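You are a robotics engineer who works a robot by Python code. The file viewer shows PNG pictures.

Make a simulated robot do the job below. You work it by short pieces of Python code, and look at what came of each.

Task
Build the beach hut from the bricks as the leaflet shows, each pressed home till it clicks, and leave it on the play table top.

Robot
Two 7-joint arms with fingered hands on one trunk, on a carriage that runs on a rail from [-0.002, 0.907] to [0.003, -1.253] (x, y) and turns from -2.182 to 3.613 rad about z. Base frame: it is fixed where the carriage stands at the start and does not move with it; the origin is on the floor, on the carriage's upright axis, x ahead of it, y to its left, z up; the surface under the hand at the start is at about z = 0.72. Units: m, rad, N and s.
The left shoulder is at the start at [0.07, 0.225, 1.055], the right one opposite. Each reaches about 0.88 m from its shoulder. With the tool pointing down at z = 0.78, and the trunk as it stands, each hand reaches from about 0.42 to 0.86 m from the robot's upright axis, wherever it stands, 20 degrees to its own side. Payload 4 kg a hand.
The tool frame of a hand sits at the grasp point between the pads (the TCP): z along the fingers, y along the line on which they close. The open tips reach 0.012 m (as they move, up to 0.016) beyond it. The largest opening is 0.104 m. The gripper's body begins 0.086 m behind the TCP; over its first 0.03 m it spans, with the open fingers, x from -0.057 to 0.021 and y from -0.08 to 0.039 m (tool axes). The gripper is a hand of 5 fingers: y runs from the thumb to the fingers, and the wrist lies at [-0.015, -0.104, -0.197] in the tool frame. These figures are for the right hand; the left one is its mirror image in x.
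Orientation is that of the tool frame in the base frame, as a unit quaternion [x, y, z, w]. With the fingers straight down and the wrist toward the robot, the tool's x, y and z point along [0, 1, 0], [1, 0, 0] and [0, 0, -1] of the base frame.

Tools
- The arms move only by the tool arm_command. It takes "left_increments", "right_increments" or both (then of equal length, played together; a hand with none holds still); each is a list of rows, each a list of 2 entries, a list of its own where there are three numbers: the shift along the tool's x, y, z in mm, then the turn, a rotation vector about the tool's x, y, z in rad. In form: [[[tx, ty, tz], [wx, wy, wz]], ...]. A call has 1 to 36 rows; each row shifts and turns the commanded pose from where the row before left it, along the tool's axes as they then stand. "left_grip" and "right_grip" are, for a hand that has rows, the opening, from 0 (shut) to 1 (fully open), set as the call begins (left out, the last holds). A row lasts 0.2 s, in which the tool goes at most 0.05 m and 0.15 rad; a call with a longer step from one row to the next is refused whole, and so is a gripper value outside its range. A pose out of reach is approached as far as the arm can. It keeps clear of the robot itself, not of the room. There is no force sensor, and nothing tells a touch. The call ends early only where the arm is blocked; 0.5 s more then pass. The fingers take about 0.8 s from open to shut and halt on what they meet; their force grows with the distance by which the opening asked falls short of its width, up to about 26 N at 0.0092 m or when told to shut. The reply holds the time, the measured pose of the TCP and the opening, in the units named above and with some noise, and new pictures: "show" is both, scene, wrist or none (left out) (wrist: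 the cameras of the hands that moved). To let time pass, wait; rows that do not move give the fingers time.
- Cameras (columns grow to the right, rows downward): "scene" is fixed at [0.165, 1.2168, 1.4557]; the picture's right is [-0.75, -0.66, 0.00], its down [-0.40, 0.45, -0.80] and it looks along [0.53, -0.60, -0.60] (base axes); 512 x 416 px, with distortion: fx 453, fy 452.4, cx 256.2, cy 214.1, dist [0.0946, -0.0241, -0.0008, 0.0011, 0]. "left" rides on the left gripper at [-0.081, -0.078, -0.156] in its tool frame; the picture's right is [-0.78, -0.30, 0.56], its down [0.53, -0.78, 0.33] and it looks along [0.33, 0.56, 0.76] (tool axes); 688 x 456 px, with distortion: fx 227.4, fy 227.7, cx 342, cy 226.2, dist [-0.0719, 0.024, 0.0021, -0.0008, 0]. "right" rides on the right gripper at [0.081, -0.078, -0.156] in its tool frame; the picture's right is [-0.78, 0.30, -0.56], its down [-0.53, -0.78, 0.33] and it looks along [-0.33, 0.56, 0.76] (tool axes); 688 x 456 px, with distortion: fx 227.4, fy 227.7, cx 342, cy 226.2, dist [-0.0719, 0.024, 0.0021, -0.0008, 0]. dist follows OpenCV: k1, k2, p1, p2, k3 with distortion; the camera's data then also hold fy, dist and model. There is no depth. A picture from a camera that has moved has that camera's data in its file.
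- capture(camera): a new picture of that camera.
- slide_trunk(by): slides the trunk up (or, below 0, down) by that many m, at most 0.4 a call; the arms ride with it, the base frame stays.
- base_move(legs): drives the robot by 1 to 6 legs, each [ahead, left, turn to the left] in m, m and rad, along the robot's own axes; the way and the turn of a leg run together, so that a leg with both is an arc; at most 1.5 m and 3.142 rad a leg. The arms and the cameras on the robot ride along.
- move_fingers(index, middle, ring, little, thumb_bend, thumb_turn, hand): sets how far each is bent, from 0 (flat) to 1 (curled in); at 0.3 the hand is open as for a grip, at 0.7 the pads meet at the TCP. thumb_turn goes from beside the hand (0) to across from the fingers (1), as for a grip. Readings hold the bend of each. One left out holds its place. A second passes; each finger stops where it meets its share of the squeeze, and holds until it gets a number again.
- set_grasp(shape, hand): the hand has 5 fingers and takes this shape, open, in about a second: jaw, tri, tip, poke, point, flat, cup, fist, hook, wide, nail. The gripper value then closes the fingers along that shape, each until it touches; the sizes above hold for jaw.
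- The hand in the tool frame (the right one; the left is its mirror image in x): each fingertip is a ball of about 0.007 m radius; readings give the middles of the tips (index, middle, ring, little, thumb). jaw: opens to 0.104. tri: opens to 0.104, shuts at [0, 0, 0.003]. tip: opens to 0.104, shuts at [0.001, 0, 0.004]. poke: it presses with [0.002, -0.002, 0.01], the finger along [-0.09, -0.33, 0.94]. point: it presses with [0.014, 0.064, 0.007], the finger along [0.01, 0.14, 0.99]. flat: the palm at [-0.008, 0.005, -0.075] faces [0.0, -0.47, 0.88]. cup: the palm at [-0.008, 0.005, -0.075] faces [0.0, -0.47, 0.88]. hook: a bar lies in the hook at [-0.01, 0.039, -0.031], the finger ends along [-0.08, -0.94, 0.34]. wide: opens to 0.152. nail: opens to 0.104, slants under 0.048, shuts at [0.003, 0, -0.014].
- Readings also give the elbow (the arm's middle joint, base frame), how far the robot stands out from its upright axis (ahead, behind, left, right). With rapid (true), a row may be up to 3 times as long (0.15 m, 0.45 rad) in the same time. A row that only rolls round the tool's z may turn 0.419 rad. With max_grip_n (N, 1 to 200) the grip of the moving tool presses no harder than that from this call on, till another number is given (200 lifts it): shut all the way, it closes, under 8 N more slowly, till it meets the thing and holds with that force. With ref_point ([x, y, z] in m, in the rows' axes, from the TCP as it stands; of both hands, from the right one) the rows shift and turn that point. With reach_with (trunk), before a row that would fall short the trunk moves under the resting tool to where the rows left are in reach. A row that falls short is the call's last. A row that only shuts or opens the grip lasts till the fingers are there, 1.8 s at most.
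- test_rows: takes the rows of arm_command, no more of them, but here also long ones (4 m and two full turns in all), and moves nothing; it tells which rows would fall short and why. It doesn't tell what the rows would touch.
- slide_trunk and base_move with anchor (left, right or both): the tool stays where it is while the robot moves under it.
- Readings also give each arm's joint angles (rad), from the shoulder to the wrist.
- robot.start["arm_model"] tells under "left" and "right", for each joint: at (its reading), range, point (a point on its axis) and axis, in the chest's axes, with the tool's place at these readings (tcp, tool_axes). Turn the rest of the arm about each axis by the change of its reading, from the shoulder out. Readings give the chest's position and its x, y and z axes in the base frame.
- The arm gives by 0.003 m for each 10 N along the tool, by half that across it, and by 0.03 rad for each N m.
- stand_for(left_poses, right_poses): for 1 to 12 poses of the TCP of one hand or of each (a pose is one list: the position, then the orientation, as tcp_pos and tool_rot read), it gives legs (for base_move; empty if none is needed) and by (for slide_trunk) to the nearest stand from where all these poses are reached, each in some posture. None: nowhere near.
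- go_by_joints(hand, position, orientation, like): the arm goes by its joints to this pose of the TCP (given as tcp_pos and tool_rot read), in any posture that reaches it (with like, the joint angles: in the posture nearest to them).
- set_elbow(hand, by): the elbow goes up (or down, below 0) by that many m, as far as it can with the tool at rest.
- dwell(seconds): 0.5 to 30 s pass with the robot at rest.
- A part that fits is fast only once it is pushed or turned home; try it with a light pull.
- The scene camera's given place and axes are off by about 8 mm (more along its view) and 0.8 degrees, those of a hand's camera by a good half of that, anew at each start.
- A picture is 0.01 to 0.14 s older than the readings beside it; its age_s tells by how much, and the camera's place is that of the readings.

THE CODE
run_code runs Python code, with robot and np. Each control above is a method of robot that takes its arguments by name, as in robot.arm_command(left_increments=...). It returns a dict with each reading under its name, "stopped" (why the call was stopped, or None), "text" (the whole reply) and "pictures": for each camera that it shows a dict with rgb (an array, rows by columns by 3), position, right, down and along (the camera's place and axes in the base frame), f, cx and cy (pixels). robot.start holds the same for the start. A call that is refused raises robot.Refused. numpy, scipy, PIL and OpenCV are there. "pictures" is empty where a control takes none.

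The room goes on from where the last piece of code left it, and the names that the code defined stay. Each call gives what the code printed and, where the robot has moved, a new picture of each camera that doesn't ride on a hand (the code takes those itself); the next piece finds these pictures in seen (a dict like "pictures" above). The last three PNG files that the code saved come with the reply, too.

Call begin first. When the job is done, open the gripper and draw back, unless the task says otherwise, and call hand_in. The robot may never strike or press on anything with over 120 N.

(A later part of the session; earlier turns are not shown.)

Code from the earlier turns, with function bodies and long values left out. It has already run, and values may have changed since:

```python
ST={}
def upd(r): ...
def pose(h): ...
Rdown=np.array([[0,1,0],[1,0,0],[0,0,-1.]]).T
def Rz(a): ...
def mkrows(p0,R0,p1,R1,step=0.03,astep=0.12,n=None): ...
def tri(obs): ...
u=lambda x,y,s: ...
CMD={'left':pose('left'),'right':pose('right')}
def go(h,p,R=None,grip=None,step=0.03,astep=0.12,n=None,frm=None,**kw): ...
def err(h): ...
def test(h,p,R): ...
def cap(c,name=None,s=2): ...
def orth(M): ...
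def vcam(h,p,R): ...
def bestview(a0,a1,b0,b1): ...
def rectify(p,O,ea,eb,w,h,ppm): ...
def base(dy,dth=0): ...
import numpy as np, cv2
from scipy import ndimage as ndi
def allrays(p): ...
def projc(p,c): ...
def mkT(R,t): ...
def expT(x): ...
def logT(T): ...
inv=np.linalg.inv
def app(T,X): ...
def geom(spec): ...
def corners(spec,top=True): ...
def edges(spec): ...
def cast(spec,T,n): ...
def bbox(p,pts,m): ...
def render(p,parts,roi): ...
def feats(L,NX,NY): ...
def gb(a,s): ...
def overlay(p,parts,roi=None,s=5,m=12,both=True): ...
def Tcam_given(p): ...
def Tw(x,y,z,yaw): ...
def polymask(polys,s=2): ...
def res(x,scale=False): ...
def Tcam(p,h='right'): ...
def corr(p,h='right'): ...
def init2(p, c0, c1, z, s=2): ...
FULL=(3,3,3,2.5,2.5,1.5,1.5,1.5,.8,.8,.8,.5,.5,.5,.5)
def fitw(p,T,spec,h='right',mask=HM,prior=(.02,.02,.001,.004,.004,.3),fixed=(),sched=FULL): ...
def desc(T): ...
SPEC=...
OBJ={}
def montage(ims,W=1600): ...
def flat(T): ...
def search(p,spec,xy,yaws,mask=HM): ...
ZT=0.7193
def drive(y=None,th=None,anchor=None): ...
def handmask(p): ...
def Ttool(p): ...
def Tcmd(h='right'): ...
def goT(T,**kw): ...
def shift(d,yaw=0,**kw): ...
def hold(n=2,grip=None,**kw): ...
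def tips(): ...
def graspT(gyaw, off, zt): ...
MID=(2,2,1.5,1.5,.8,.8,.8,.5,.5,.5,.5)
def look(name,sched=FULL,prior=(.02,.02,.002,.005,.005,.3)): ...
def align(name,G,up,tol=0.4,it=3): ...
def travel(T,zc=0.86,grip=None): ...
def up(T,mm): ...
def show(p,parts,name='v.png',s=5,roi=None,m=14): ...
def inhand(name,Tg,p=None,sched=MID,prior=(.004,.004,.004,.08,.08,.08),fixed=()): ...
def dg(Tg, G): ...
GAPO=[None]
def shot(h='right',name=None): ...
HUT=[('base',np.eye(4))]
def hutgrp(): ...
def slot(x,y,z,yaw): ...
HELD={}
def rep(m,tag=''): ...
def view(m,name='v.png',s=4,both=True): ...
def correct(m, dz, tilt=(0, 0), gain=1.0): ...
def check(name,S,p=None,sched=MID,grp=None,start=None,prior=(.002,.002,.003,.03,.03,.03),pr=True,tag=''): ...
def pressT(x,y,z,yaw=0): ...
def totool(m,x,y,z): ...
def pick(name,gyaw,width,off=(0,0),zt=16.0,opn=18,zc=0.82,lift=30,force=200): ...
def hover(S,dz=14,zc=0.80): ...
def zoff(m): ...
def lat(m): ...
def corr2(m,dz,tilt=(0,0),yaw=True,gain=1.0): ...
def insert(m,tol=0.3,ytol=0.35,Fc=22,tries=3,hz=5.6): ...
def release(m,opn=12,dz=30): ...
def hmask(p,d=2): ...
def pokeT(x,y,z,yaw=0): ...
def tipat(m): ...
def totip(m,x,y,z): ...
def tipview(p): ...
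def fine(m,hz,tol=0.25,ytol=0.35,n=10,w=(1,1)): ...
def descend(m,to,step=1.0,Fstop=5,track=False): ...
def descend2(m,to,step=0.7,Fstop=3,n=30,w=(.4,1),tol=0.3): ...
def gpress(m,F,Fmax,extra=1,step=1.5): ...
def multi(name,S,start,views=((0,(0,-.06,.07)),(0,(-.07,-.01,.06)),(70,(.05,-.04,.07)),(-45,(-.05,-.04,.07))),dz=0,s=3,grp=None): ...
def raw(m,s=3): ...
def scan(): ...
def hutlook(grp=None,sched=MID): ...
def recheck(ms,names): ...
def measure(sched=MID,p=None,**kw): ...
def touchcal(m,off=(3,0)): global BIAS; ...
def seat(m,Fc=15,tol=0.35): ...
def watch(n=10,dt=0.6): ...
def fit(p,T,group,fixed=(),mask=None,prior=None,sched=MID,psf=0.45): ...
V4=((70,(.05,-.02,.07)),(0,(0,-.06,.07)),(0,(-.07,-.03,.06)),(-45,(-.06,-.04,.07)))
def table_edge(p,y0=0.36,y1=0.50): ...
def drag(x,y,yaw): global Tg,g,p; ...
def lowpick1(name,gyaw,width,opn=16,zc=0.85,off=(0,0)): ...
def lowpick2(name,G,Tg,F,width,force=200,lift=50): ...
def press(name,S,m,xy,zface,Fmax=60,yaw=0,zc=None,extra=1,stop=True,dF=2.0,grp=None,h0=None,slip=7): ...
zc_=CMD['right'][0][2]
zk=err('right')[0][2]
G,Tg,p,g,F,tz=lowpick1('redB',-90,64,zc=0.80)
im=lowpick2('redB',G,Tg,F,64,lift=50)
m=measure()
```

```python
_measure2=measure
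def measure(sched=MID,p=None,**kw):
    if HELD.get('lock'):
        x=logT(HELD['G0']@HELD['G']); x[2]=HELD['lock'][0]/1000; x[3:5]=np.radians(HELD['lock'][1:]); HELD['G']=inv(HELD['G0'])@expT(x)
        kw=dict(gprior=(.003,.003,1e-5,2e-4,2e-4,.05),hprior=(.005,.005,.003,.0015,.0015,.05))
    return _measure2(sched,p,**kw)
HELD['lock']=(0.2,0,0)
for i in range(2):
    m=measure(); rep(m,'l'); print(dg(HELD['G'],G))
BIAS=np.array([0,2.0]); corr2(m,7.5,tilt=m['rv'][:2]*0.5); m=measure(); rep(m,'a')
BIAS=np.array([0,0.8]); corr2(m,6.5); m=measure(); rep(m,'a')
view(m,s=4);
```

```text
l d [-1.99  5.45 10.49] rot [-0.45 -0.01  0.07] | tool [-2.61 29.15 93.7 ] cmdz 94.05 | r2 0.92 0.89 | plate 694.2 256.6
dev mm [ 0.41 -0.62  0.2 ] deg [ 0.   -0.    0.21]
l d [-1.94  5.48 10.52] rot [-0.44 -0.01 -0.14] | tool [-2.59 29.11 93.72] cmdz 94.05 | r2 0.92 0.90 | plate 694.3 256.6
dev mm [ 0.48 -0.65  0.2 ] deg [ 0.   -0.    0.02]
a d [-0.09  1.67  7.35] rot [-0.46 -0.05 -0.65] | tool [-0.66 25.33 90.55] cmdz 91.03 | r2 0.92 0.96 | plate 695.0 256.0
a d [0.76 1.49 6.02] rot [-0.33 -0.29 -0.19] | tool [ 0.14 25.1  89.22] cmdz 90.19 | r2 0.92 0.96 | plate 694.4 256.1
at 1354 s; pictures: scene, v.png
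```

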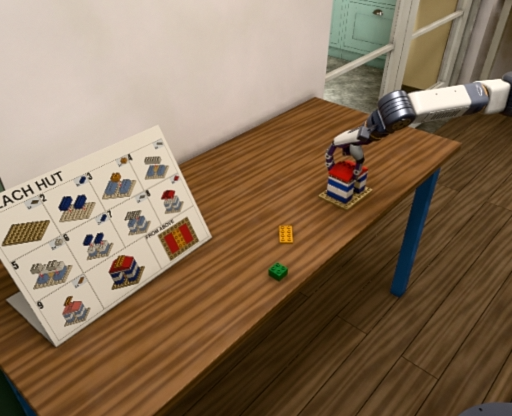

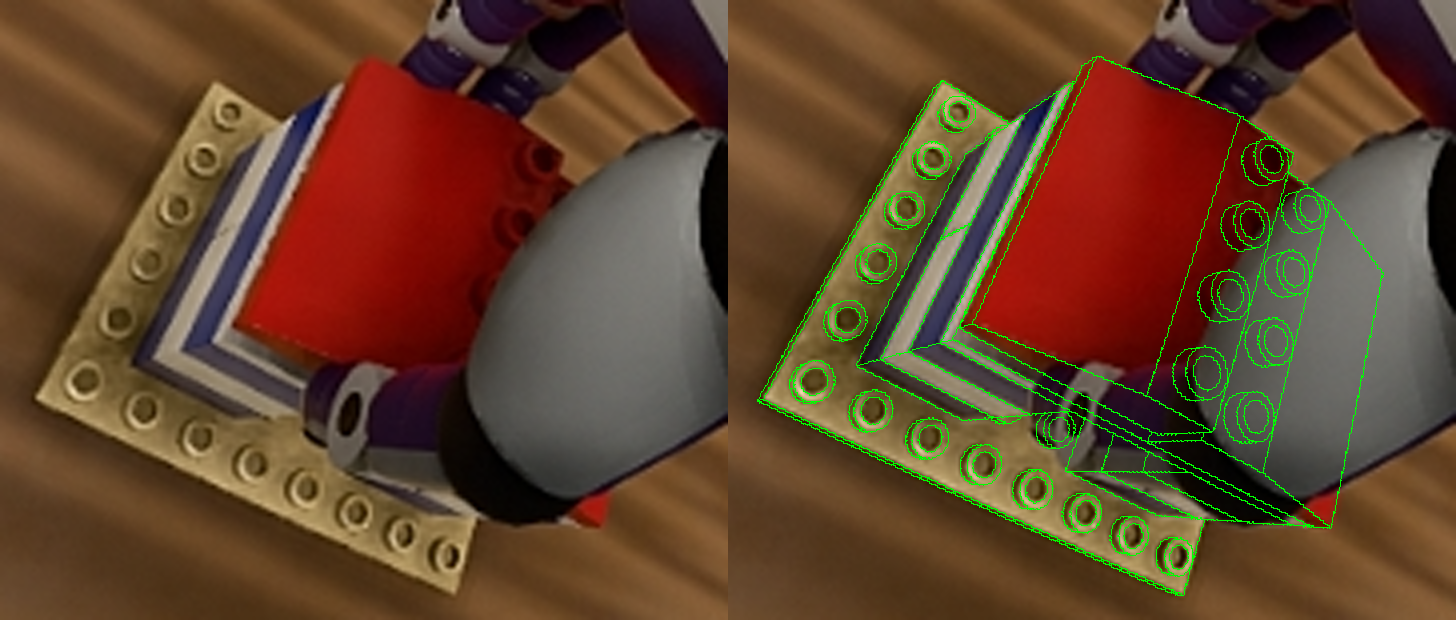

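```python
BIAS=np.array([-0.1,0.1])
m=fine(m,5.5,tol=0.35,ytol=0.4,n=7)
m,F=descend(m,2.0,step=0.8,Fstop=9,track=False)
print(dg(HELD['G'],G))
```

```text
c d [-0.21  0.82  5.91] rot [-0.31 -0.31 -0.28] | tool [-0.68 24.42 89.11] cmdz 90.19 | r2 0.93 0.95 | plate 694.9 256.4
c d [-0.27 -0.31  5.93] rot [-0.3  -0.27  0.06] | tool [-0.64 23.47 89.13] cmdz 90.19 | r2 0.93 0.87 | plate 694.7 255.3
c d [-0.25  0.88  6.87] rot [-0.24 -0.2  -0.26] | tool [-0.55 24.57 90.06] cmdz 90.19 | r2 0.93 0.92 | plate 695.1 254.9
c d [-0.45  1.03  5.61] rot [-0.29 -0.24 -0.13] | tool [-0.63 24.67 88.8 ] cmdz 88.82 | r2 0.93 0.94 | plate 694.2 255.2
c d [0.27 0.49 5.55] rot [-0.29 -0.28 -0.37] | tool [ 0.03 24.1  88.75] cmdz 88.82 | r2 0.93 0.90 | plate 694.6 253.8
c d [-0.26  0.56  5.44] rot [-0.32 -0.27 -0.46] | tool [-0.45 24.11 88.64] cmdz 88.82 | r2 0.93 0.92 | plate 693.5 254.1
c d [-0.26  0.44  5.31] rot [-0.31 -0.29 -0.32] | tool [-0.44 24.01 88.51] cmdz 88.82 | r2 0.93 0.93 | plate 693.6 253.9
F -1 d [-0.29  0.45  4.14] rot [-0.32 -0.22 -0.36] | tool [-0.35 23.98 87.34] cmdz 88.02 | r2 0.93 0.94 | plate 694.5 253.4
F -2 d [-0.47  0.73  3.16] rot [-0.4  -0.26 -0.31] | tool [-0.49 24.27 86.36] cmdz 87.22 | r2 0.92 0.95 | plate 695.1 253.6
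F  1 d [-0.55  0.75  3.18] rot [-0.41 -0.29 -0.23] | tool [-0.54 24.27 86.38] cmdz 86.42 | r2 0.92 0.95 | plate 695.2 253.6
F  3 d [-0.55  0.65  3.09] rot [-0.33 -0.26 -0.19] | tool [-0.45 24.19 86.29] cmdz 85.62 | r2 0.92 0.95 | plate 695.2 253.5
F  5 d [-0.51  0.65  2.95] rot [-0.27 -0.28  0.  ] | tool [-0.45 24.2  86.15] cmdz 84.82 | r2 0.92 0.96 | plate 694.6 253.4
F  8 d [-0.42  0.65  2.87] rot [-0.29 -0.28  0.08] | tool [-0.41 24.23 86.07] cmdz 84.02 | r2 0.92 0.96 | plate 694.5 253.5
F 10 d [-0.37  0.66  2.81] rot [-0.28 -0.35  0.07] | tool [-0.43 24.27 86.01] cmdz 83.22 | r2 0.92 0.96 | plate 694.5 253.5
dev mm [0.45 0.01 0.2 ] deg [ 0.   -0.   -0.26]
at 1368 s; pictures: scene
```

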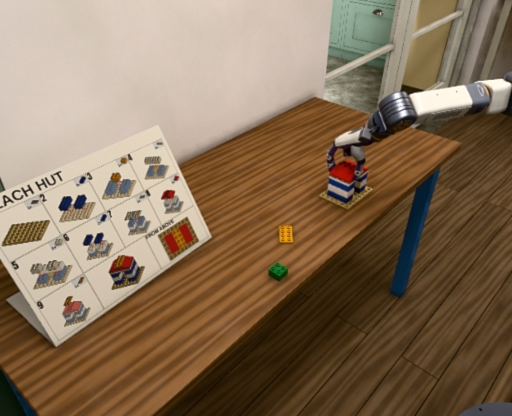

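```python
m=gpress(m,F,33,extra=2,step=2.5)
HELD['lock']=None
m=release(m,opn=16); S=HELD['slot']
m=multi('redB',S,up(S,3),views=(V4[0],V4[1],V4[3],(0,(-.07,-.05,.06))),dz=0.065)
montage([raw(k) for k in m['ms']],1200).save('v.png')
```

```text
F 17 d [-0.38  0.71  2.41] rot [-0.31 -0.57 -0.03] | tool [-0.53 24.39 85.61] cmdz 80.72 | r2 0.92 0.96 | plate 694.0 253.3
F 25 d [-0.14  0.61  2.14] rot [-0.2  -0.61 -0.05] | tool [-0.42 24.36 85.34] cmdz 78.22 | r2 0.92 0.96 | plate 694.1 253.3
F 31 d [-0.01  0.73  1.54] rot [-0.28 -0.82 -0.08] | tool [-0.39 24.57 84.73] cmdz 75.72 | r2 0.92 0.96 | plate 694.2 253.2
F 38 d [0.17 0.66 1.24] rot [-0.22 -0.93 -0.04] | tool [-0.24 24.57 84.44] cmdz 73.22 | r2 0.92 0.95 | plate 694.2 253.3
unl d [-0.08  0.47  2.31] rot [-0.36 -0.4  -0.14] | tool [-0.26 24.49 85.5 ] cmdz 84.45 | r2 0.92 0.96 | plate 693.9 254.3
dev mm [ 0.06 -0.09  0.2 ] deg [-0.  -0.  -0.4]
rel d [-0.51  0.81  3.22] rot [ 0.72  0.06 -0.4 ] | tool [  0.04  23.64 114.9 ] cmdz 114.45 | r2 0.93 0.96 | plate 693.0 253.3
 d [0.04 0.26 3.11] rot [ 0.22 -0.45  0.09] | tool [ 48.01 -20.68 136.51] cmdz 135.18 | r2 0.90 0.90 | plate 693.7 254.3
 d [0.04 0.   2.96] rot [-0.15 -0.26  0.03] | tool [ -1.57 -59.49 136.12] cmdz 135.38 | r2 0.92 0.93 | plate 693.4 253.0
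 d [ 0.13 -0.11  2.73] rot [-0.2  -0.57 -0.05] | tool [-62.69 -39.89 134.49] cmdz 134.78 | r2 0.92 0.95 | plate 695.0 253.8
 d [0.97 0.11 2.  ] rot [ 0.3  -1.2   0.04] | tool [-71.66 -49.26 125.11] cmdz 125.51 | r2 0.90 0.93 | plate 693.8 253.8
ALL [0.02 0.06 3.22] [ 0.01 -0.61  0.01]
at 1391 s; pictures: scene, v.png
```

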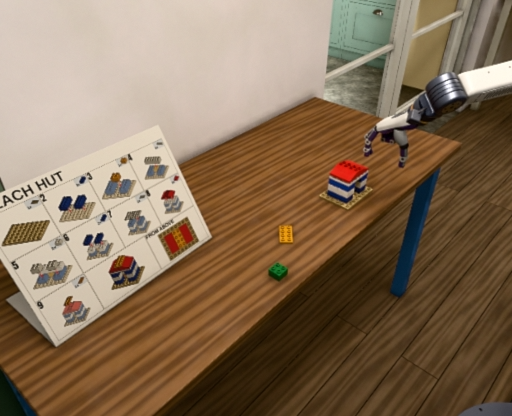

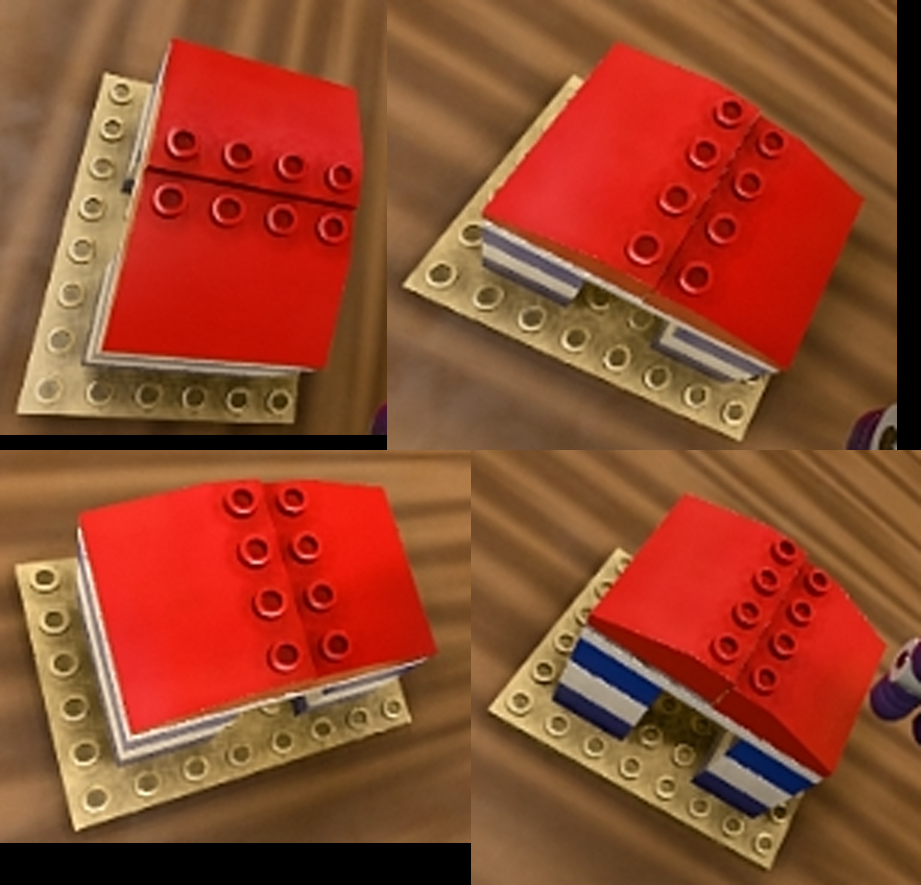

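```python
m=press('redB',S,m,(0,26.5),86.5,Fmax=84,yaw=90,zc=0.86,h0=3.0,dF=2.0,extra=4)
shift([0,0,15],step=0.01,grip=.082/.104)
m=multi('redB',S,S,views=(V4[0],V4[1],V4[3],(0,(-.07,-.05,.06))),dz=0.065)
montage([raw(k) for k in m['ms']],1200).save('v.png')
```

```text
p d [0.11 0.46 2.6 ] rot [ 0.21 -1.06  0.07] | tool [ -0.22  26.76 104.36] cmdz 104.94 | r2 0.90 0.89 | plate 694.8 254.7
F  8 d [-0.07  0.25  2.95] rot [ 0.22 -0.98 -0.02] | tool [  0.11  26.42 100.89] cmdz 98.94 | r2 0.90 0.88 | plate 694.0 253.5
F 17 d [-0.12  0.29  2.91] rot [ 0.16 -0.75 -0.01] | tool [ -0.11  27.15 100.32] cmdz 95.94 | r2 0.90 0.89 | plate 694.0 253.6
F 24 d [-0.07  0.27  2.88] rot [ 0.11 -0.97 -0.08] | tool [-0.29 28.04 99.6 ] cmdz 92.94 | r2 0.89 0.90 | plate 694.0 253.6
F 32 d [-0.08  0.25  2.84] rot [ 0.05 -0.89 -0.05] | tool [-0.18 29.04 98.89] cmdz 89.94 | r2 0.89 0.90 | plate 693.7 253.7
F 41 d [-0.07  0.29  2.73] rot [ 0.08 -0.76 -0.06] | tool [-0.2  28.99 98.76] cmdz 86.94 | r2 0.89 0.90 | plate 694.0 254.2
F 48 d [-0.1   0.15  2.51] rot [-0.32 -0.34 -0.34] | tool [-0.11 30.02 97.89] cmdz 83.94 | r2 0.89 0.89 | plate 693.4 252.9
F 53 d [0.19 0.24 1.26] rot [-3.41 -0.81 -0.4 ] | tool [-0.09 30.57 96.19] cmdz 80.94 | r2 0.89 0.89 | plate 695.0 253.3
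F 62 d [0.16 0.27 1.12] rot [-3.49 -0.86 -0.21] | tool [-0.16 30.71 95.99] cmdz 77.94 | r2 0.89 0.89 | plate 694.8 253.1
F 65 d [0.15 0.29 1.  ] rot [-3.37 -0.75 -0.26] | tool [-0.24 32.1  94.94] cmdz 75.94 | r2 0.89 0.90 | plate 694.3 253.5
F 72 d [0.1  0.23 1.02] rot [-3.39 -0.7  -0.29] | tool [-0.28 32.11 94.84] cmdz 73.94 | r2 0.89 0.90 | plate 693.8 252.2
F 75 d [-0.73 -1.45  3.99] rot [-3.26 -1.54 -0.16] | tool [-0.27 31.64 93.82] cmdz 71.94 | r2 0.89 0.89 | plate 692.9 252.9
F 82 d [-1.06 -1.95  4.85] rot [-3.56 -1.64 -0.56] | tool [-0.23 31.62 93.81] cmdz 69.94 | r2 0.89 0.89 | plate 692.9 252.9
F 85 d [ 1.23  0.71 -0.51] rot [-0.7   1.29 -0.04] | tool [ 1.9  33.37 92.85] cmdz 67.94 | r2 0.80 0.88 | plate 696.0 253.1
up d [ 0.86 -1.41  2.54] rot [-2.5  -2.48 -1.16] | tool [ -0.32  31.15 102.21] cmdz 102.43 | r2 0.89 0.87 | plate 696.1 248.1
 d [-0.36 -0.2   0.8 ] rot [0.29 0.27 0.26] | tool [ 50.91 -20.48 135.02] cmdz 134.63 | r2 0.90 0.86 | plate 694.0 247.1
 d [ 0.17  0.09 -0.19] rot [ 0.21 -1.02 -0.08] | tool [ -2.69 -60.98 135.33] cmdz 134.87 | r2 0.92 0.93 | plate 694.4 247.9
 d [ 0.09 -0.09 -0.22] rot [ 0.06 -0.35 -0.01] | tool [-62.44 -38.91 133.27] cmdz 133.76 | r2 0.91 0.94 | plate 695.5 247.5
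 d [ 0.72  0.04 -0.77] rot [ 0.27 -1.09  0.01] | tool [-72.02 -50.3  123.83] cmdz 124.83 | r2 0.90 0.95 | plate 695.6 246.8
ALL [-0.03  0.04  0.19] [ 0.2  -0.57  0.02]
at 1434 s; pictures: scene, v.png
```

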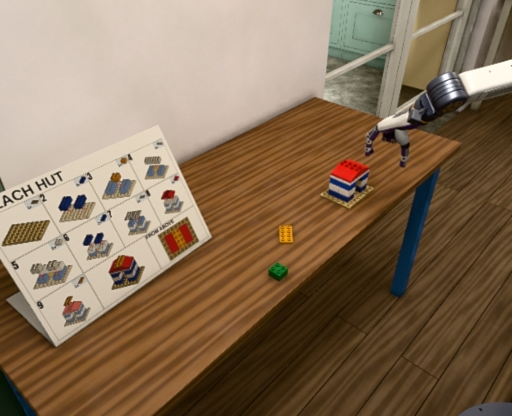

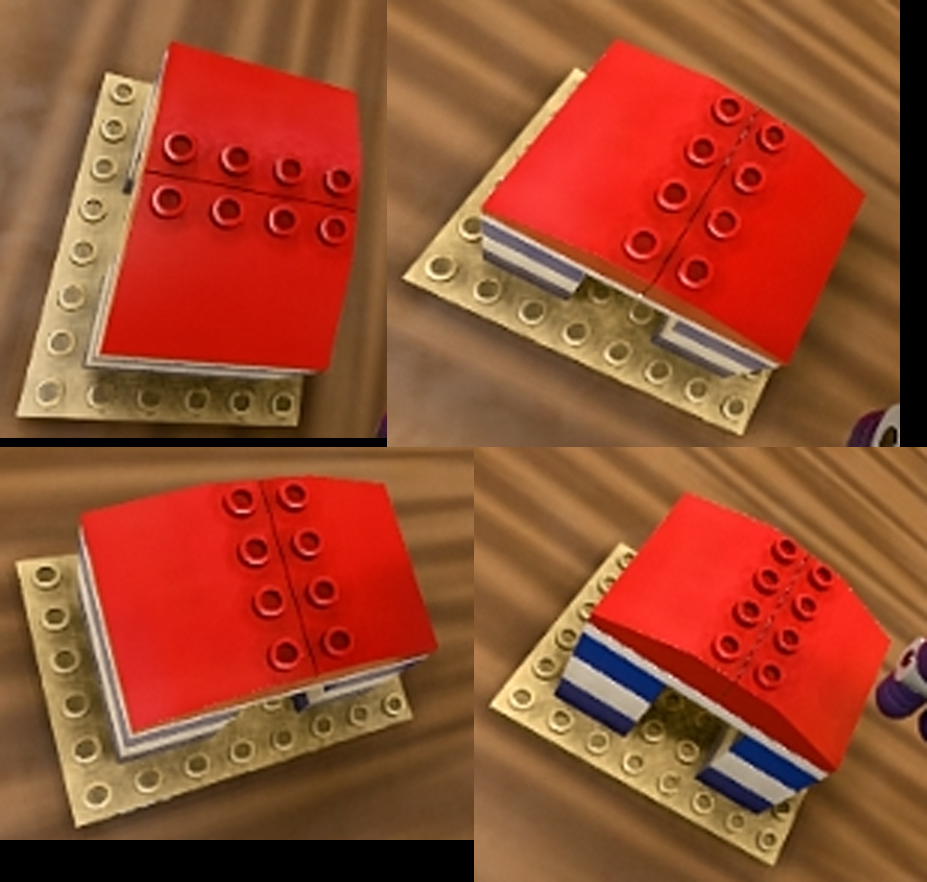

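```python
HUT.append(('redB',S))
go('right',[0.66,0.36,0.87],Rdown); go('right',[0.79,0.46,0.85],Rdown)
upd(robot.set_grasp(shape='nail',hand='right'))
go('right',[0.79,0.46,0.77],Rdown,grip=43/104,step=0.02)
NM={}; ims=[]
for gp in (43,36,31,26,43):
    hold(4,grip=gp/104,max_grip_n=200); p=shot(); NM[gp/1000]=ndi.binary_fill_holes(handmask(p)); print(gp,ST['right_finger_gap'],tips()[0],tips()[2])
    im=p['rgb'].copy(); mm=ndi.binary_dilation(NM[gp/1000],iterations=2); im[mm&~ndi.binary_erosion(mm)]=(0,255,0); ims.append(cv2.resize(im[180:360,280:420],None,fx=2,fy=2))
_hmask2=hmask
def hmask(p,d=2):
    if p['st']['right_shape']=='nail':
        tp=np.array(p['st']['right_fingertips']); gp=tp[0,1]-tp[4,1]-0.0145; ks=np.array(sorted(NM)); i=np.argsort(abs(ks-gp)); m=NM[ks[i[0]]].copy()
        if abs(ks[i[0]]-gp)>0.0015: m|=NM[ks[i[1]]]
        return ndi.binary_dilation(m,iterations=d)
    return _hmask2(p,d)
GN=graspT(90,(0,0),-4.0)@mkT(np.eye(3),[-.0017,0,0])
travel(up(flat(OBJ['ypl'])@GN,35),zc=0.78)
p,g,ok=align('ypl',GN,35,tol=0.8,it=2); assert ok
shift([0,0,-25],step=0.01)
p,g,ok=align('ypl',GN,8,tol=0.5,it=3); assert ok
montage(ims[:4]+[overlay(p,[(SPEC['ypl'],g['T'])],m=25,s=4)],1200).save('v.png')
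```

```text
43 0.0421 [1.4, 27.1, -13.4] [1.1, -29.1, -14.5]
36 0.0363 [2.0, 25.8, -14.7] [2.1, -25.8, -14.5]
31 0.0302 [2.5, 22.8, -13.4] [2.2, -23.8, -14.7]
26 0.0261 [2.5, 19.5, -14.3] [2.2, -20.9, -15.0]
43 0.0432 [0.4, 29.6, -13.6] [0.6, -30.2, -15.0]
ypl r2 0.92 xyz 703.4 511.6 721.2 yaw -48.65 tilt -0.04 0.00 | corr [ 3.56 -1.01  1.22] [ 0.25  0.18 -0.28]
ypl r2 0.92 xyz 703.6 511.7 719.4 yaw -48.66 tilt -0.02 -0.01 | corr [-0.68  0.02 -0.3 ] [-0.13 -0.28 -0.26]
ypl r2 0.87 xyz 703.7 511.8 720.1 yaw -48.60 tilt -0.10 0.07 | corr [-0.38 -0.03 -2.34] [ 0.02 -0.21 -0.21]
ypl r2 0.87 xyz 703.2 511.6 719.0 yaw -48.58 tilt 0.07 0.03 | corr [ 1.27 -0.04 -0.39] [-0.1  -0.21  0.25]
ypl r2 0.89 xyz 703.5 511.7 720.0 yaw -48.62 tilt -0.08 0.08 | corr [-0.8  -0.02 -0.47] [-0.12 -0.17  0.26]
at 1457 s; pictures: scene, v.png
```

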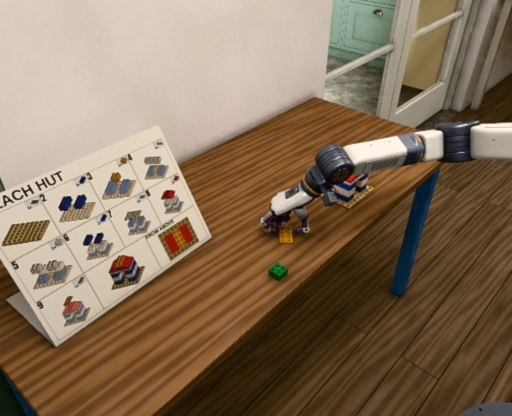

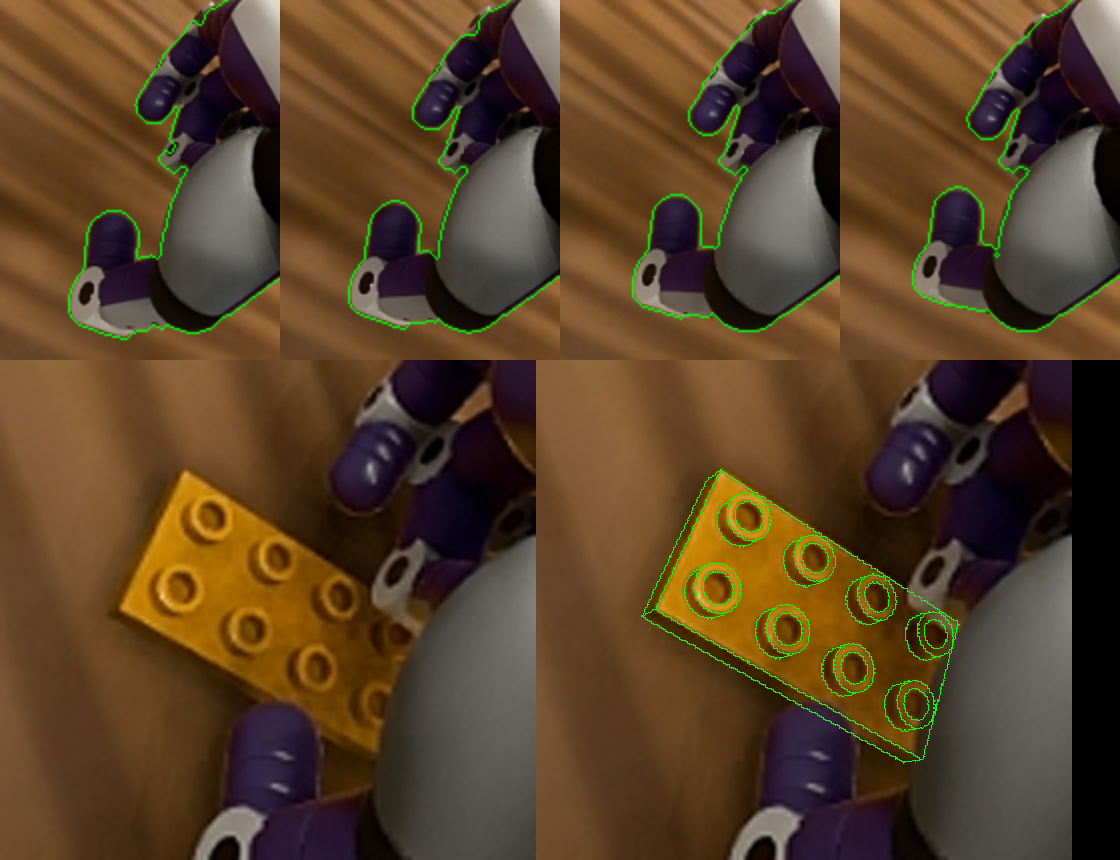

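```python
Tg=inv(up(GN,8)); z0=None; zs=[]
for i in range(16):
    p,g=inhand('ypl',Tg,prior=(.004,.004,.004,.004,.004,.05)); Tg=g['G']; t=inv(Tg)[:3,3]*1000; o=t[2]-CMD['right'][0][2]*1000
    if z0 is None: z0=o
    F=(o-z0)/.3; print('tool in part',t.round(2),'F %.0f'%F,round(g['r2'],2),tips()[0],tips()[2])
    if F>6: break
    shift([0,0,-1.5 if t[2]>0 else -1])
Tg_table=Tg.copy()
```

```text
tool in part [2.39 0.64 3.45] F 0 0.88 [0.4, 29.6, -13.6] [0.6, -30.2, -15.0]
tool in part [2.29 0.57 2.45] F 2 0.88 [0.4, 29.6, -13.6] [0.6, -30.2, -15.0]
tool in part [ 2.32 -0.43  0.2 ] F -1 0.88 [0.4, 29.6, -13.6] [0.6, -30.2, -15.0]
tool in part [ 2.21  0.45 -1.58] F -2 0.89 [0.4, 29.6, -13.6] [0.6, -30.2, -15.0]
tool in part [ 2.11 -0.71 -2.45] F -1 0.89 [0.4, 29.6, -13.6] [0.6, -30.2, -15.0]
tool in part [ 2.16  0.29 -3.45] F -1 0.9 [0.4, 29.6, -13.6] [0.6, -30.2, -15.0]
tool in part [ 2.08  0.23 -3.37] F 2 0.9 [0.4, 29.6, -13.6] [0.6, -30.2, -15.0]
tool in part [ 1.58 -0.23 -4.71] F 1 0.89 [0.4, 29.6, -13.6] [0.6, -30.2, -15.0]
tool in part [ 1.57 -0.12 -4.99] F 4 0.89 [0.4, 29.6, -13.6] [0.6, -30.2, -15.0]
tool in part [ 1.64  0.08 -5.38] F 6 0.86 [0.6, 27.5, -14.3] [0.6, -28.9, -15.2]
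tool in part [ 1.7   0.14 -5.36] F 9 0.87 [0.6, 27.5, -14.3] [1.1, -30.3, -15.4]
at 1468 s; pictures: scene
```

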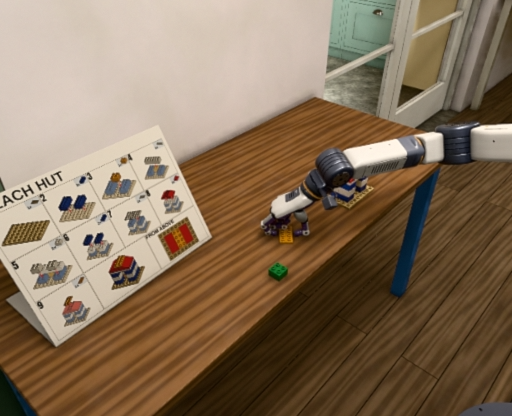

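```python
GAPO[0]=None
GN=graspT(90,(1.7,0),-5.0)
hold(7,grip=0.0,max_grip_n=5)
p,g=inhand('ypl',Tg,sched=FULL); print('shut',dg(g['G'],GN),round(g['r2'],2),ST['right_finger_gap'],tips()[0],tips()[2])
im=overlay(p,[(SPEC['ypl'],g['T'])],m=22,s=3)
shift([0,0,8],step=0.008)
p,g=inhand('ypl',g['G'],sched=(4,4,3)+FULL,prior=(.006,.006,.006,.2,.2,.2)); print('lift',dg(g['G'],GN),round(g['r2'],2),ST['right_finger_gap'],tips()[0],tips()[2],desc(Tcam(p)@g['T']))
montage([im,overlay(p,[(SPEC['ypl'],g['T'])],m=22,s=3)],1500).save('v.png')
```

```text
shut dev mm [-0.4  -3.53  0.57] deg [-0.11  0.63  0.48] 0.88 0.0261 [2.6, 15.8, -14.2] [2.1, -25.5, -14.9]
lift dev mm [-0.37 -3.55  0.12] deg [ 0.35 -3.    0.31] 0.88 0.0256 [2.0, 16.8, -12.6] [1.9, -25.6, -13.4] xyz 701.3 509.0 724.1 yaw -48.02 tilt 0.42 -3.21
at 1472 s; pictures: scene, v.png
```

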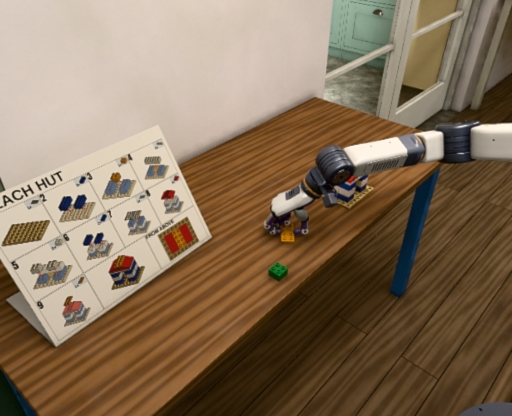

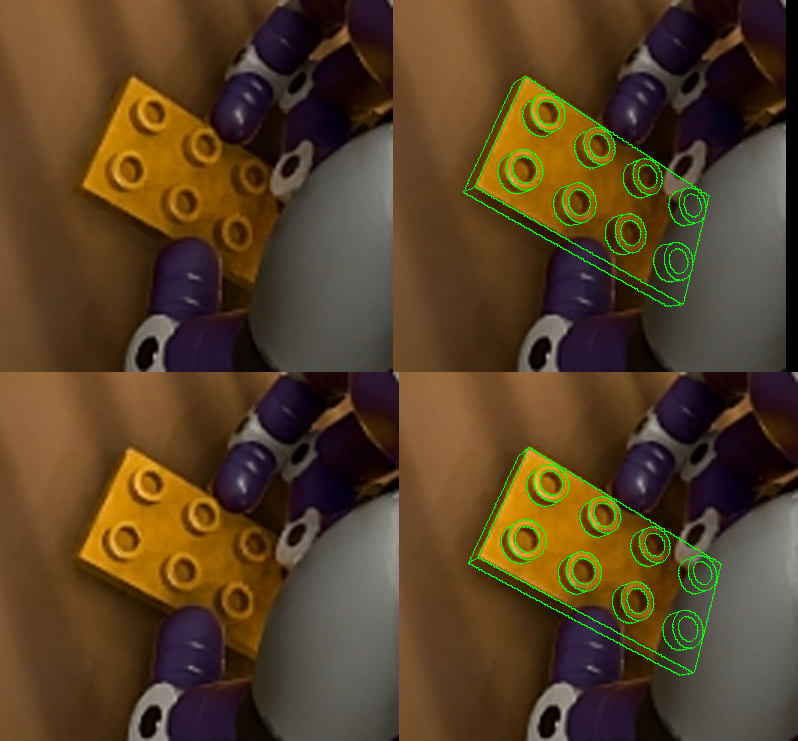

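```python
HELD.update(name='ypl',G=g['G'],G0=GN,width=32,e=0.0,lock=None)
shift([0,0,5],step=0.005)
watch(8,dt=1.5)
```

```text
[[-0.43 -3.6   0.21  0.34 -3.06  0.29]
 [-0.42 -3.59  0.17  0.34 -3.04  0.3 ]
 [-0.41 -3.58  0.16  0.36 -3.07  0.28]
 [-0.42 -3.59  0.18  0.39 -3.08  0.3 ]
 [ 0.5  -3.48  0.22 -1.14 -3.58  3.07]
 [-0.09 -3.41  0.02 -0.37 -3.62  0.89]
 [-0.13 -3.42  0.05 -0.39 -3.56  0.92]
 [-0.12 -3.42  0.05 -0.4  -3.59  0.91]]
[[2.0, 16.8, -12.6], [-8.7, -3.1, -57.3], [1.8, -26.3, -14.9]] 0.026
at 1484 s; pictures: scene
```

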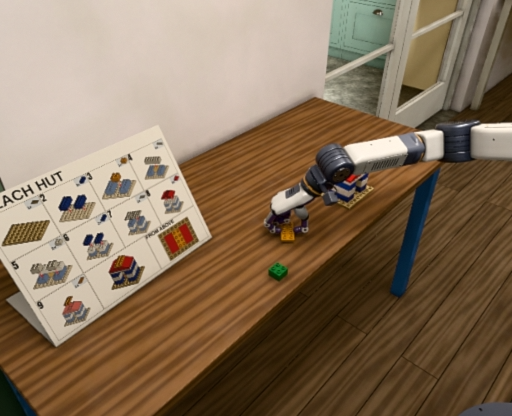

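```python
p0=CMD['right'][0].copy(); go('right',[p0[0],p0[1],0.845],step=0.008)
HELD['slot']=slot(0,0,89.6,0)
T=up(OBJ['base']@HELD['slot']@GN,18); print(test('right',[T[0,3],T[1,3],0.845],T[:3,:3])[:60])
go('right',[T[0,3],T[1,3]+0.0035,0.845],T[:3,:3],step=0.012,astep=0.06)
go('right',[T[0,3],T[1,3]+0.0035,T[2,3]],step=0.008)
m=measure(FULL); rep(m,'hover'); print(dg(HELD['G'],GN)); view(m,s=4);
```

```text
every row is in reach
right fingertips at the last pose, as 
hover d [ 0.47 -0.71 16.63] rot [ 0.54 -6.53  1.44] | tool [  1.8    2.29 102.23] cmdz 102.48 | r2 0.91 0.83 | plate 693.5 247.9
dev mm [ 0.36 -2.97 -0.98] deg [ 0.29 -6.31  0.84]
at 1494 s; pictures: scene, v.png
```

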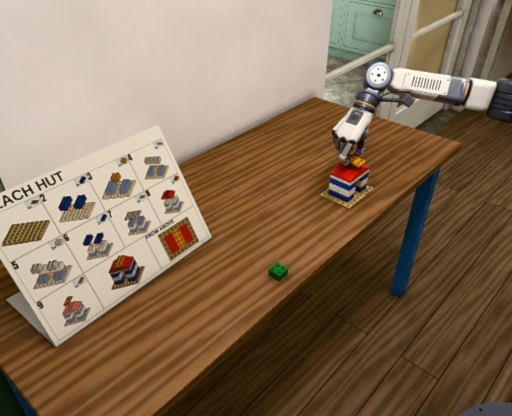

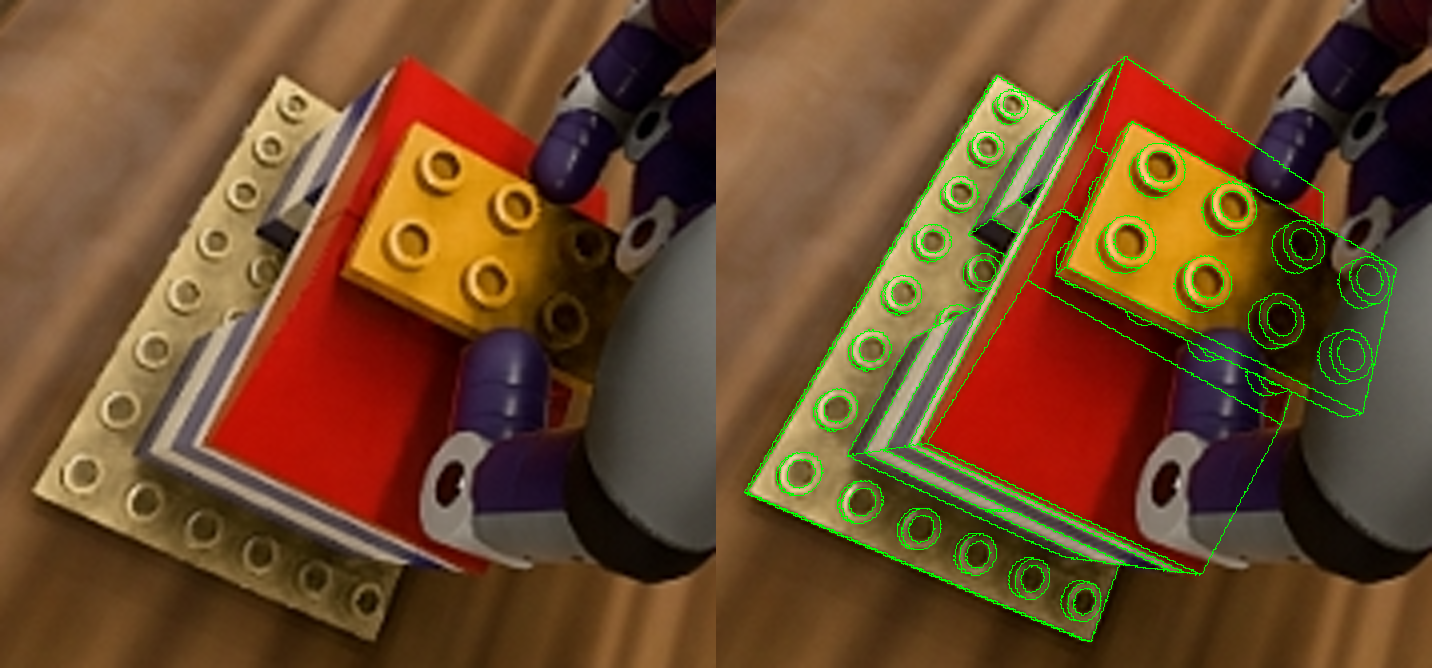

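```python
BIAS=np.array([0.0,0.0])
corr2(m,9,tilt=m['rv'][:2]*0.9); m=measure(); rep(m,'a'); print(dg(HELD['G'],GN))
corr2(m,6.2,tilt=m['rv'][:2]*0.6); m=measure(); rep(m,'a'); print(dg(HELD['G'],GN))
m=fine(m,5.5,tol=0.4,ytol=0.6,n=5)
m,F=descend(m,2.5,step=0.8,Fstop=4)
print(dg(HELD['G'],GN)); view(m,s=4);
```

```text
a d [-1.   -0.19  8.8 ] rot [-0.31 -0.96 -0.2 ] | tool [ 0.01  2.87 94.07] cmdz 94.70 | r2 0.91 0.86 | plate 695.2 247.5
dev mm [ 0.32 -3.11 -0.82] deg [ 0.13 -6.66  0.7 ]
a d [0.36 0.78 6.44] rot [-0.38 -0.49 -0.22] | tool [ 1.33  3.84 91.7 ] cmdz 92.10 | r2 0.90 0.88 | plate 694.4 248.2
dev mm [ 0.32 -3.11 -0.81] deg [ 0.09 -6.69  0.73]
c d [ 0.93 -0.55  5.26] rot [-0.13 -0.54 -0.23] | tool [ 1.95  2.66 90.37] cmdz 91.16 | r2 0.91 0.88 | plate 693.5 247.7
c d [0.26 0.28 5.24] rot [-0.08 -0.51 -0.19] | tool [ 1.25  3.41 90.46] cmdz 91.16 | r2 0.91 0.88 | plate 693.1 247.5
F  0 d [-0.08 -0.01  4.61] rot [-0.11 -0.58 -0.2 ] | tool [ 0.94  3.16 89.78] cmdz 90.36 | r2 0.91 0.88 | plate 692.9 247.5
F  1 d [-0.17  0.6   3.87] rot [-0.62 -0.41 -0.2 ] | tool [ 0.81  3.71 89.07] cmdz 89.56 | r2 0.89 0.87 | plate 694.3 249.1
F -0 d [-0.23 -0.12  2.97] rot [-0.09 -0.12 -0.08] | tool [ 0.79  3.09 88.  ] cmdz 88.76 | r2 0.91 0.86 | plate 694.7 248.6
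F  2 d [-0.24 -0.05  2.93] rot [ 0.09  0.06 -0.08] | tool [ 0.78  3.15 87.94] cmdz 87.99 | r2 0.91 0.86 | plate 694.7 248.6
F  4 d [-0.24 -0.05  2.81] rot [ 0.22  0.06 -0.09] | tool [ 0.76  3.14 87.73] cmdz 87.26 | r2 0.91 0.86 | plate 694.8 248.6
F  6 d [-0.24 -0.06  2.85] rot [ 0.23  0.02 -0.11] | tool [ 0.77  3.15 87.72] cmdz 86.66 | r2 0.91 0.86 | plate 694.8 248.6
dev mm [ 0.25 -3.23 -0.4 ] deg [ 0.27 -5.98  0.76]
at 1504 s; pictures: scene, v.png
```

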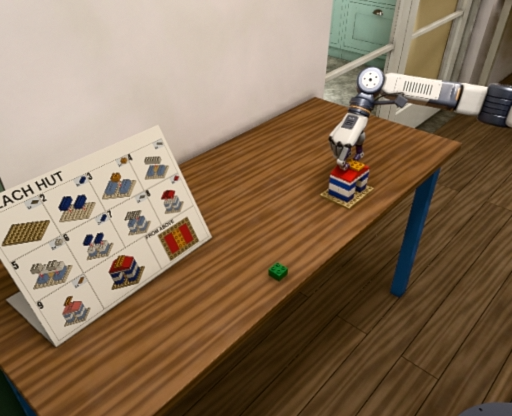

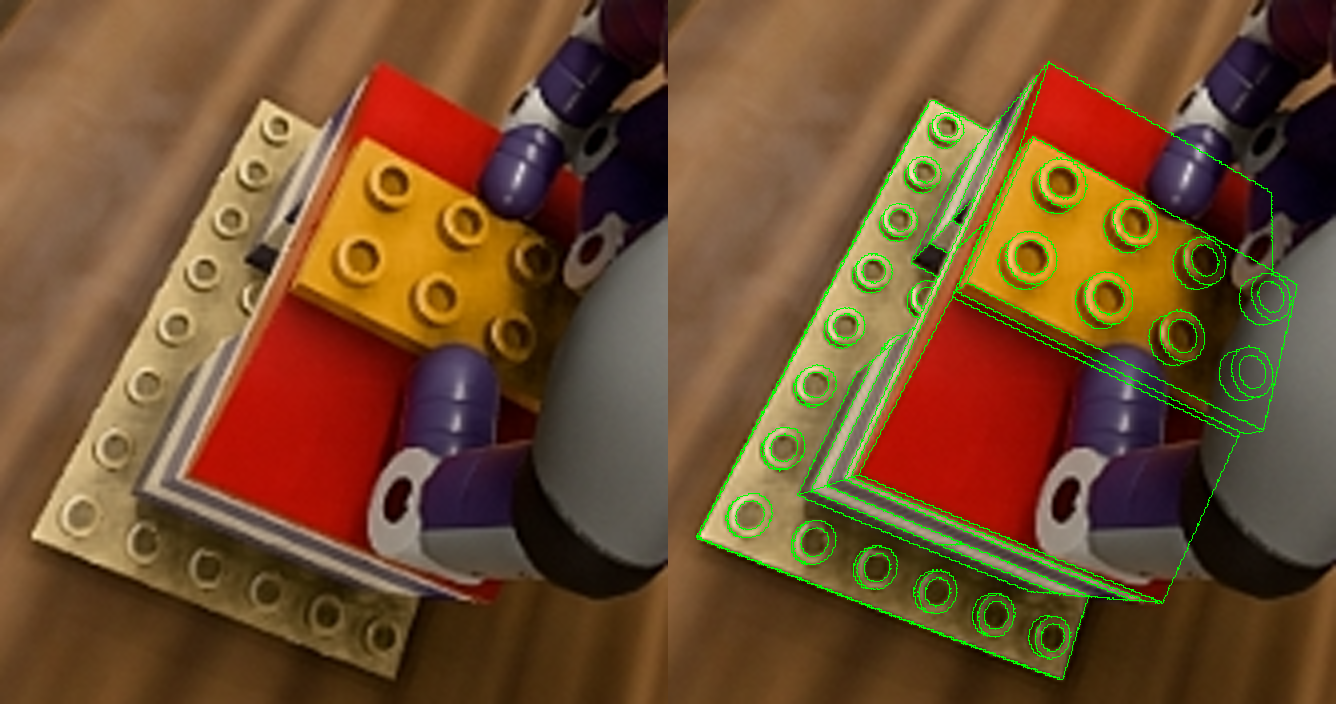

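```python
shift([0,0,1.0]); hold(5,grip=45/104,max_grip_n=200)
shift([0,0,55],step=0.008); S=HELD['slot']
upd(robot.set_grasp(shape='tri',hand='right')); GAPO[0]=None
go('right',CMD['right'][0],Rz(90)@Rdown)
m=check('ypl',S,start=up(S,3),tag='rel')
assert np.abs(m['d'][:2]).max()<1.2 and abs(m['rv'][2])<0.7
m=press('ypl',S,m,(8,-0.5),96.0,Fmax=58,yaw=90,zc=0.855,h0=3.0,dF=2.0,extra=9)
shift([0,0,3])
m=press('ypl',S,m,(-8,-0.5),96.0,Fmax=62,yaw=90,h0=2.0,dF=2.5,extra=9)
show(m['p'],m['parts'],s=3,m=5)
```

```text
rel d [-0.35 -0.25  3.45] rot [ 0.06 -0.46 -0.25] | tool [  0.34   2.83 142.  ] cmdz 142.66 | r2 0.92 0.87 | plate 694.2 247.9
p d [-0.44 -0.36  3.06] rot [ 0.36  0.29 -0.22] | tool [  7.89  -0.58 115.71] cmdz 115.08 | r2 0.92 0.83 | plate 694.0 248.4
F  6 d [-0.46 -0.44  3.22] rot [ 0.28  0.23 -0.18] | tool [  7.85  -0.62 115.59] cmdz 113.08 | r2 0.92 0.83 | plate 694.0 248.2
F 13 d [-0.46 -0.44  3.17] rot [ 0.2   0.18 -0.19] | tool [  7.84  -0.61 115.52] cmdz 111.08 | r2 0.93 0.83 | plate 694.0 248.4
F 22 d [-0.41 -0.31  2.75] rot [ 0.47  0.32 -0.16] | tool [  7.84  -0.71 115.25] cmdz 108.08 | r2 0.92 0.83 | plate 694.0 248.3
F 26 d [-0.21 -0.17  1.76] rot [-4.22  1.51 -0.19] | tool [  7.7    0.92 113.48] cmdz 105.08 | r2 0.93 0.84 | plate 695.0 248.6
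F 35 d [-0.2  -0.08  1.44] rot [-4.4   1.13 -0.16] | tool [  7.56   1.2  113.28] cmdz 102.08 | r2 0.93 0.83 | plate 693.7 248.8
F 41 d [-0.17 -0.04  1.22] rot [-4.4   0.64 -0.12] | tool [  7.48   1.32 112.94] cmdz 100.08 | r2 0.92 0.82 | plate 693.7 248.7
F 47 d [-0.07  0.01  0.82] rot [-4.47  0.09 -0.21] | tool [  7.39   1.46 112.68] cmdz 98.08 | r2 0.92 0.82 | plate 694.1 247.4
F 51 d [-0.29 -0.31  0.74] rot [-3.55 -0.21 -0.25] | tool [  7.14   1.95 111.99] cmdz 96.08 | r2 0.92 0.81 | plate 694.4 248.6
F 57 d [-0.18 -0.29  0.48] rot [-3.19 -0.38 -0.31] | tool [  7.14   2.13 111.73] cmdz 94.08 | r2 0.93 0.81 | plate 694.3 247.6
F 63 d [-0.25 -0.33  0.45] rot [-3.16 -0.19 -0.26] | tool [  7.14   2.23 111.62] cmdz 92.08 | r2 0.92 0.80 | plate 694.3 247.6
up d [-0.22 -0.45  0.81] rot [-2.98 -0.76 -0.51] | tool [  7.34   0.41 119.19] cmdz 119.99 | r2 0.93 0.83 | plate 695.5 244.9
p d [-0.05 -0.02  0.03] rot [-2.37 -0.31 -0.08] | tool [ -8.43  -0.4  113.32] cmdz 113.07 | r2 0.92 0.76 | plate 694.0 246.4
F  5 d [ 0.07  0.2  -0.44] rot [-2.83 -0.33 -0.05] | tool [ -8.97   0.7  112.39] cmdz 110.57 | r2 0.92 0.76 | plate 694.9 244.7
F 13 d [ 0.04  0.27 -0.65] rot [-2.85 -0.02  0.09] | tool [ -9.     0.7  112.33] cmdz 108.07 | r2 0.92 0.76 | plate 695.0 244.7
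F 24 d [ 0.02  0.23 -0.54] rot [-3.11 -0.19  0.03] | tool [ -8.98   1.19 111.91] cmdz 104.32 | r2 0.92 0.76 | plate 694.2 245.8
F 37 d [ 0.1   0.26 -0.6 ] rot [-3.12 -0.18 -0.05] | tool [ -8.94   1.47 111.83] cmdz 100.57 | r2 0.93 0.75 | plate 695.5 244.8
F 48 d [-0.02  0.06 -0.21] rot [-2.89 -0.35 -0.04] | tool [ -9.03   1.87 111.53] cmdz 96.82 | r2 0.92 0.74 | plate 694.8 245.0
F 55 d [ 0.11  0.11 -0.43] rot [-2.85 -0.45 -0.08] | tool [ -8.95   2.5  111.22] cmdz 94.32 | r2 0.92 0.75 | plate 694.8 245.9
F 63 d [ 0.13 -0.   -0.22] rot [-2.87 -0.73 -0.2 ] | tool [ -9.02   2.8  111.08] cmdz 91.82 | r2 0.93 0.74 | plate 695.7 246.4
up d [ 0.07 -0.22  0.31] rot [-2.78 -1.31 -0.41] | tool [ -8.97   0.55 119.29] cmdz 119.83 | r2 0.92 0.76 | plate 695.3 244.8
at 1549 s; pictures: scene, v.png
```

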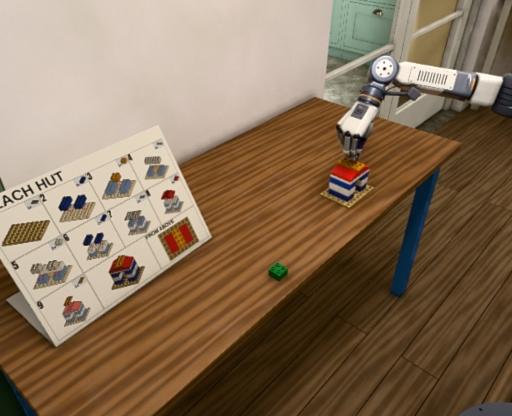

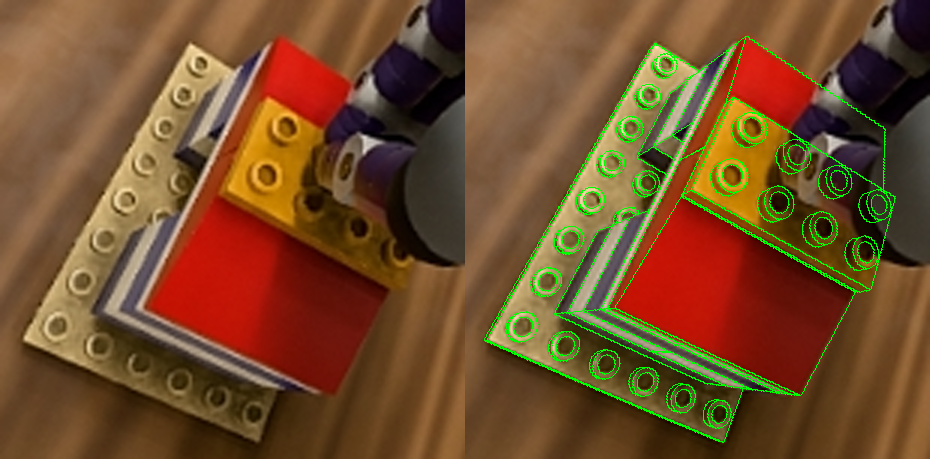

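```python
shift([0,0,8])
m=press('ypl',S,m,(-1,-8),96.0,Fmax=60,yaw=0,h0=3.0,dF=2.0,extra=3,zc=0.848)
shift([0,0,15],step=0.01,grip=.082/.104)
m=multi('ypl',S,S,views=(V4[0],V4[1],V4[3],(0,(-.07,-.05,.06))),dz=0.075)
montage([raw(k) for k in m['ms']],1200).save('v.png')
```

```text
p d [-0.07 -0.02  0.58] rot [-3.96 -1.07  0.23] | tool [ -1.04  -8.24 114.01] cmdz 114.85 | r2 0.93 0.90 | plate 696.6 245.3
F  6 d [-0.14 -0.09  0.7 ] rot [-4.07 -0.89  0.25] | tool [ -1.13  -8.27 113.69] cmdz 112.85 | r2 0.93 0.90 | plate 696.6 245.3
F 12 d [-0.21 -0.02  0.81] rot [-3.8  -0.82  0.19] | tool [ -1.    -8.41 113.69] cmdz 110.85 | r2 0.93 0.90 | plate 696.6 245.3
F 24 d [ 0.01 -0.1   0.47] rot [-4.08 -1.11  0.29] | tool [ -1.24  -8.19 113.58] cmdz 107.85 | r2 0.93 0.91 | plate 696.3 245.3
F 33 d [-0.1  -0.04  0.59] rot [-3.7  -0.98  0.22] | tool [ -1.38  -8.25 113.47] cmdz 104.85 | r2 0.93 0.91 | plate 696.4 244.6
F 38 d [-0.05 -0.19 -0.37] rot [-0.2  -1.04  0.15] | tool [ -1.47  -8.96 112.4 ] cmdz 101.85 | r2 0.92 0.91 | plate 696.6 244.2
F 44 d [-0.03 -0.08 -0.41] rot [-0.17 -1.07  0.18] | tool [ -1.48  -8.88 112.33] cmdz 99.85 | r2 0.93 0.91 | plate 696.5 244.2
F 51 d [-0.05 -0.   -0.43] rot [-0.19 -0.96  0.19] | tool [ -1.55  -8.81 112.27] cmdz 97.85 | r2 0.93 0.90 | plate 696.4 244.8
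F 57 d [-0.06 -0.04 -0.51] rot [-0.03 -0.9   0.25] | tool [ -1.52  -8.78 112.11] cmdz 95.85 | r2 0.93 0.90 | plate 696.4 244.8
up d [-0.14  0.05 -0.34] rot [-0.32 -1.    0.28] | tool [ -1.15  -8.44 122.02] cmdz 121.95 | r2 0.93 0.89 | plate 695.2 245.3
 d [ 0.04  0.11 -0.17] rot [ 0.93 -0.51  0.08] | tool [ 47.52 -18.89 146.28] cmdz 146.01 | r2 0.90 0.93 | plate 695.2 245.1
 d [-0.46  0.1   0.55] rot [ 0.61 -0.62  0.11] | tool [ -2.83 -59.28 143.9 ] cmdz 143.74 | r2 0.94 0.93 | plate 695.3 246.3
 d [ 0.08 -0.1  -0.34] rot [-0.12 -1.13  0.27] | tool [-63.05 -37.11 145.67] cmdz 145.25 | r2 0.92 0.92 | plate 695.6 244.4
 d [ 0.36 -0.14 -0.78] rot [-0.17 -1.29  0.1 ] | tool [-73.41 -50.69 135.05] cmdz 134.70 | r2 0.91 0.93 | plate 695.8 245.1
ALL [-0.05  0.01 -0.18] [ 0.31 -0.87  0.12]
at 1579 s; pictures: scene, v.png
```

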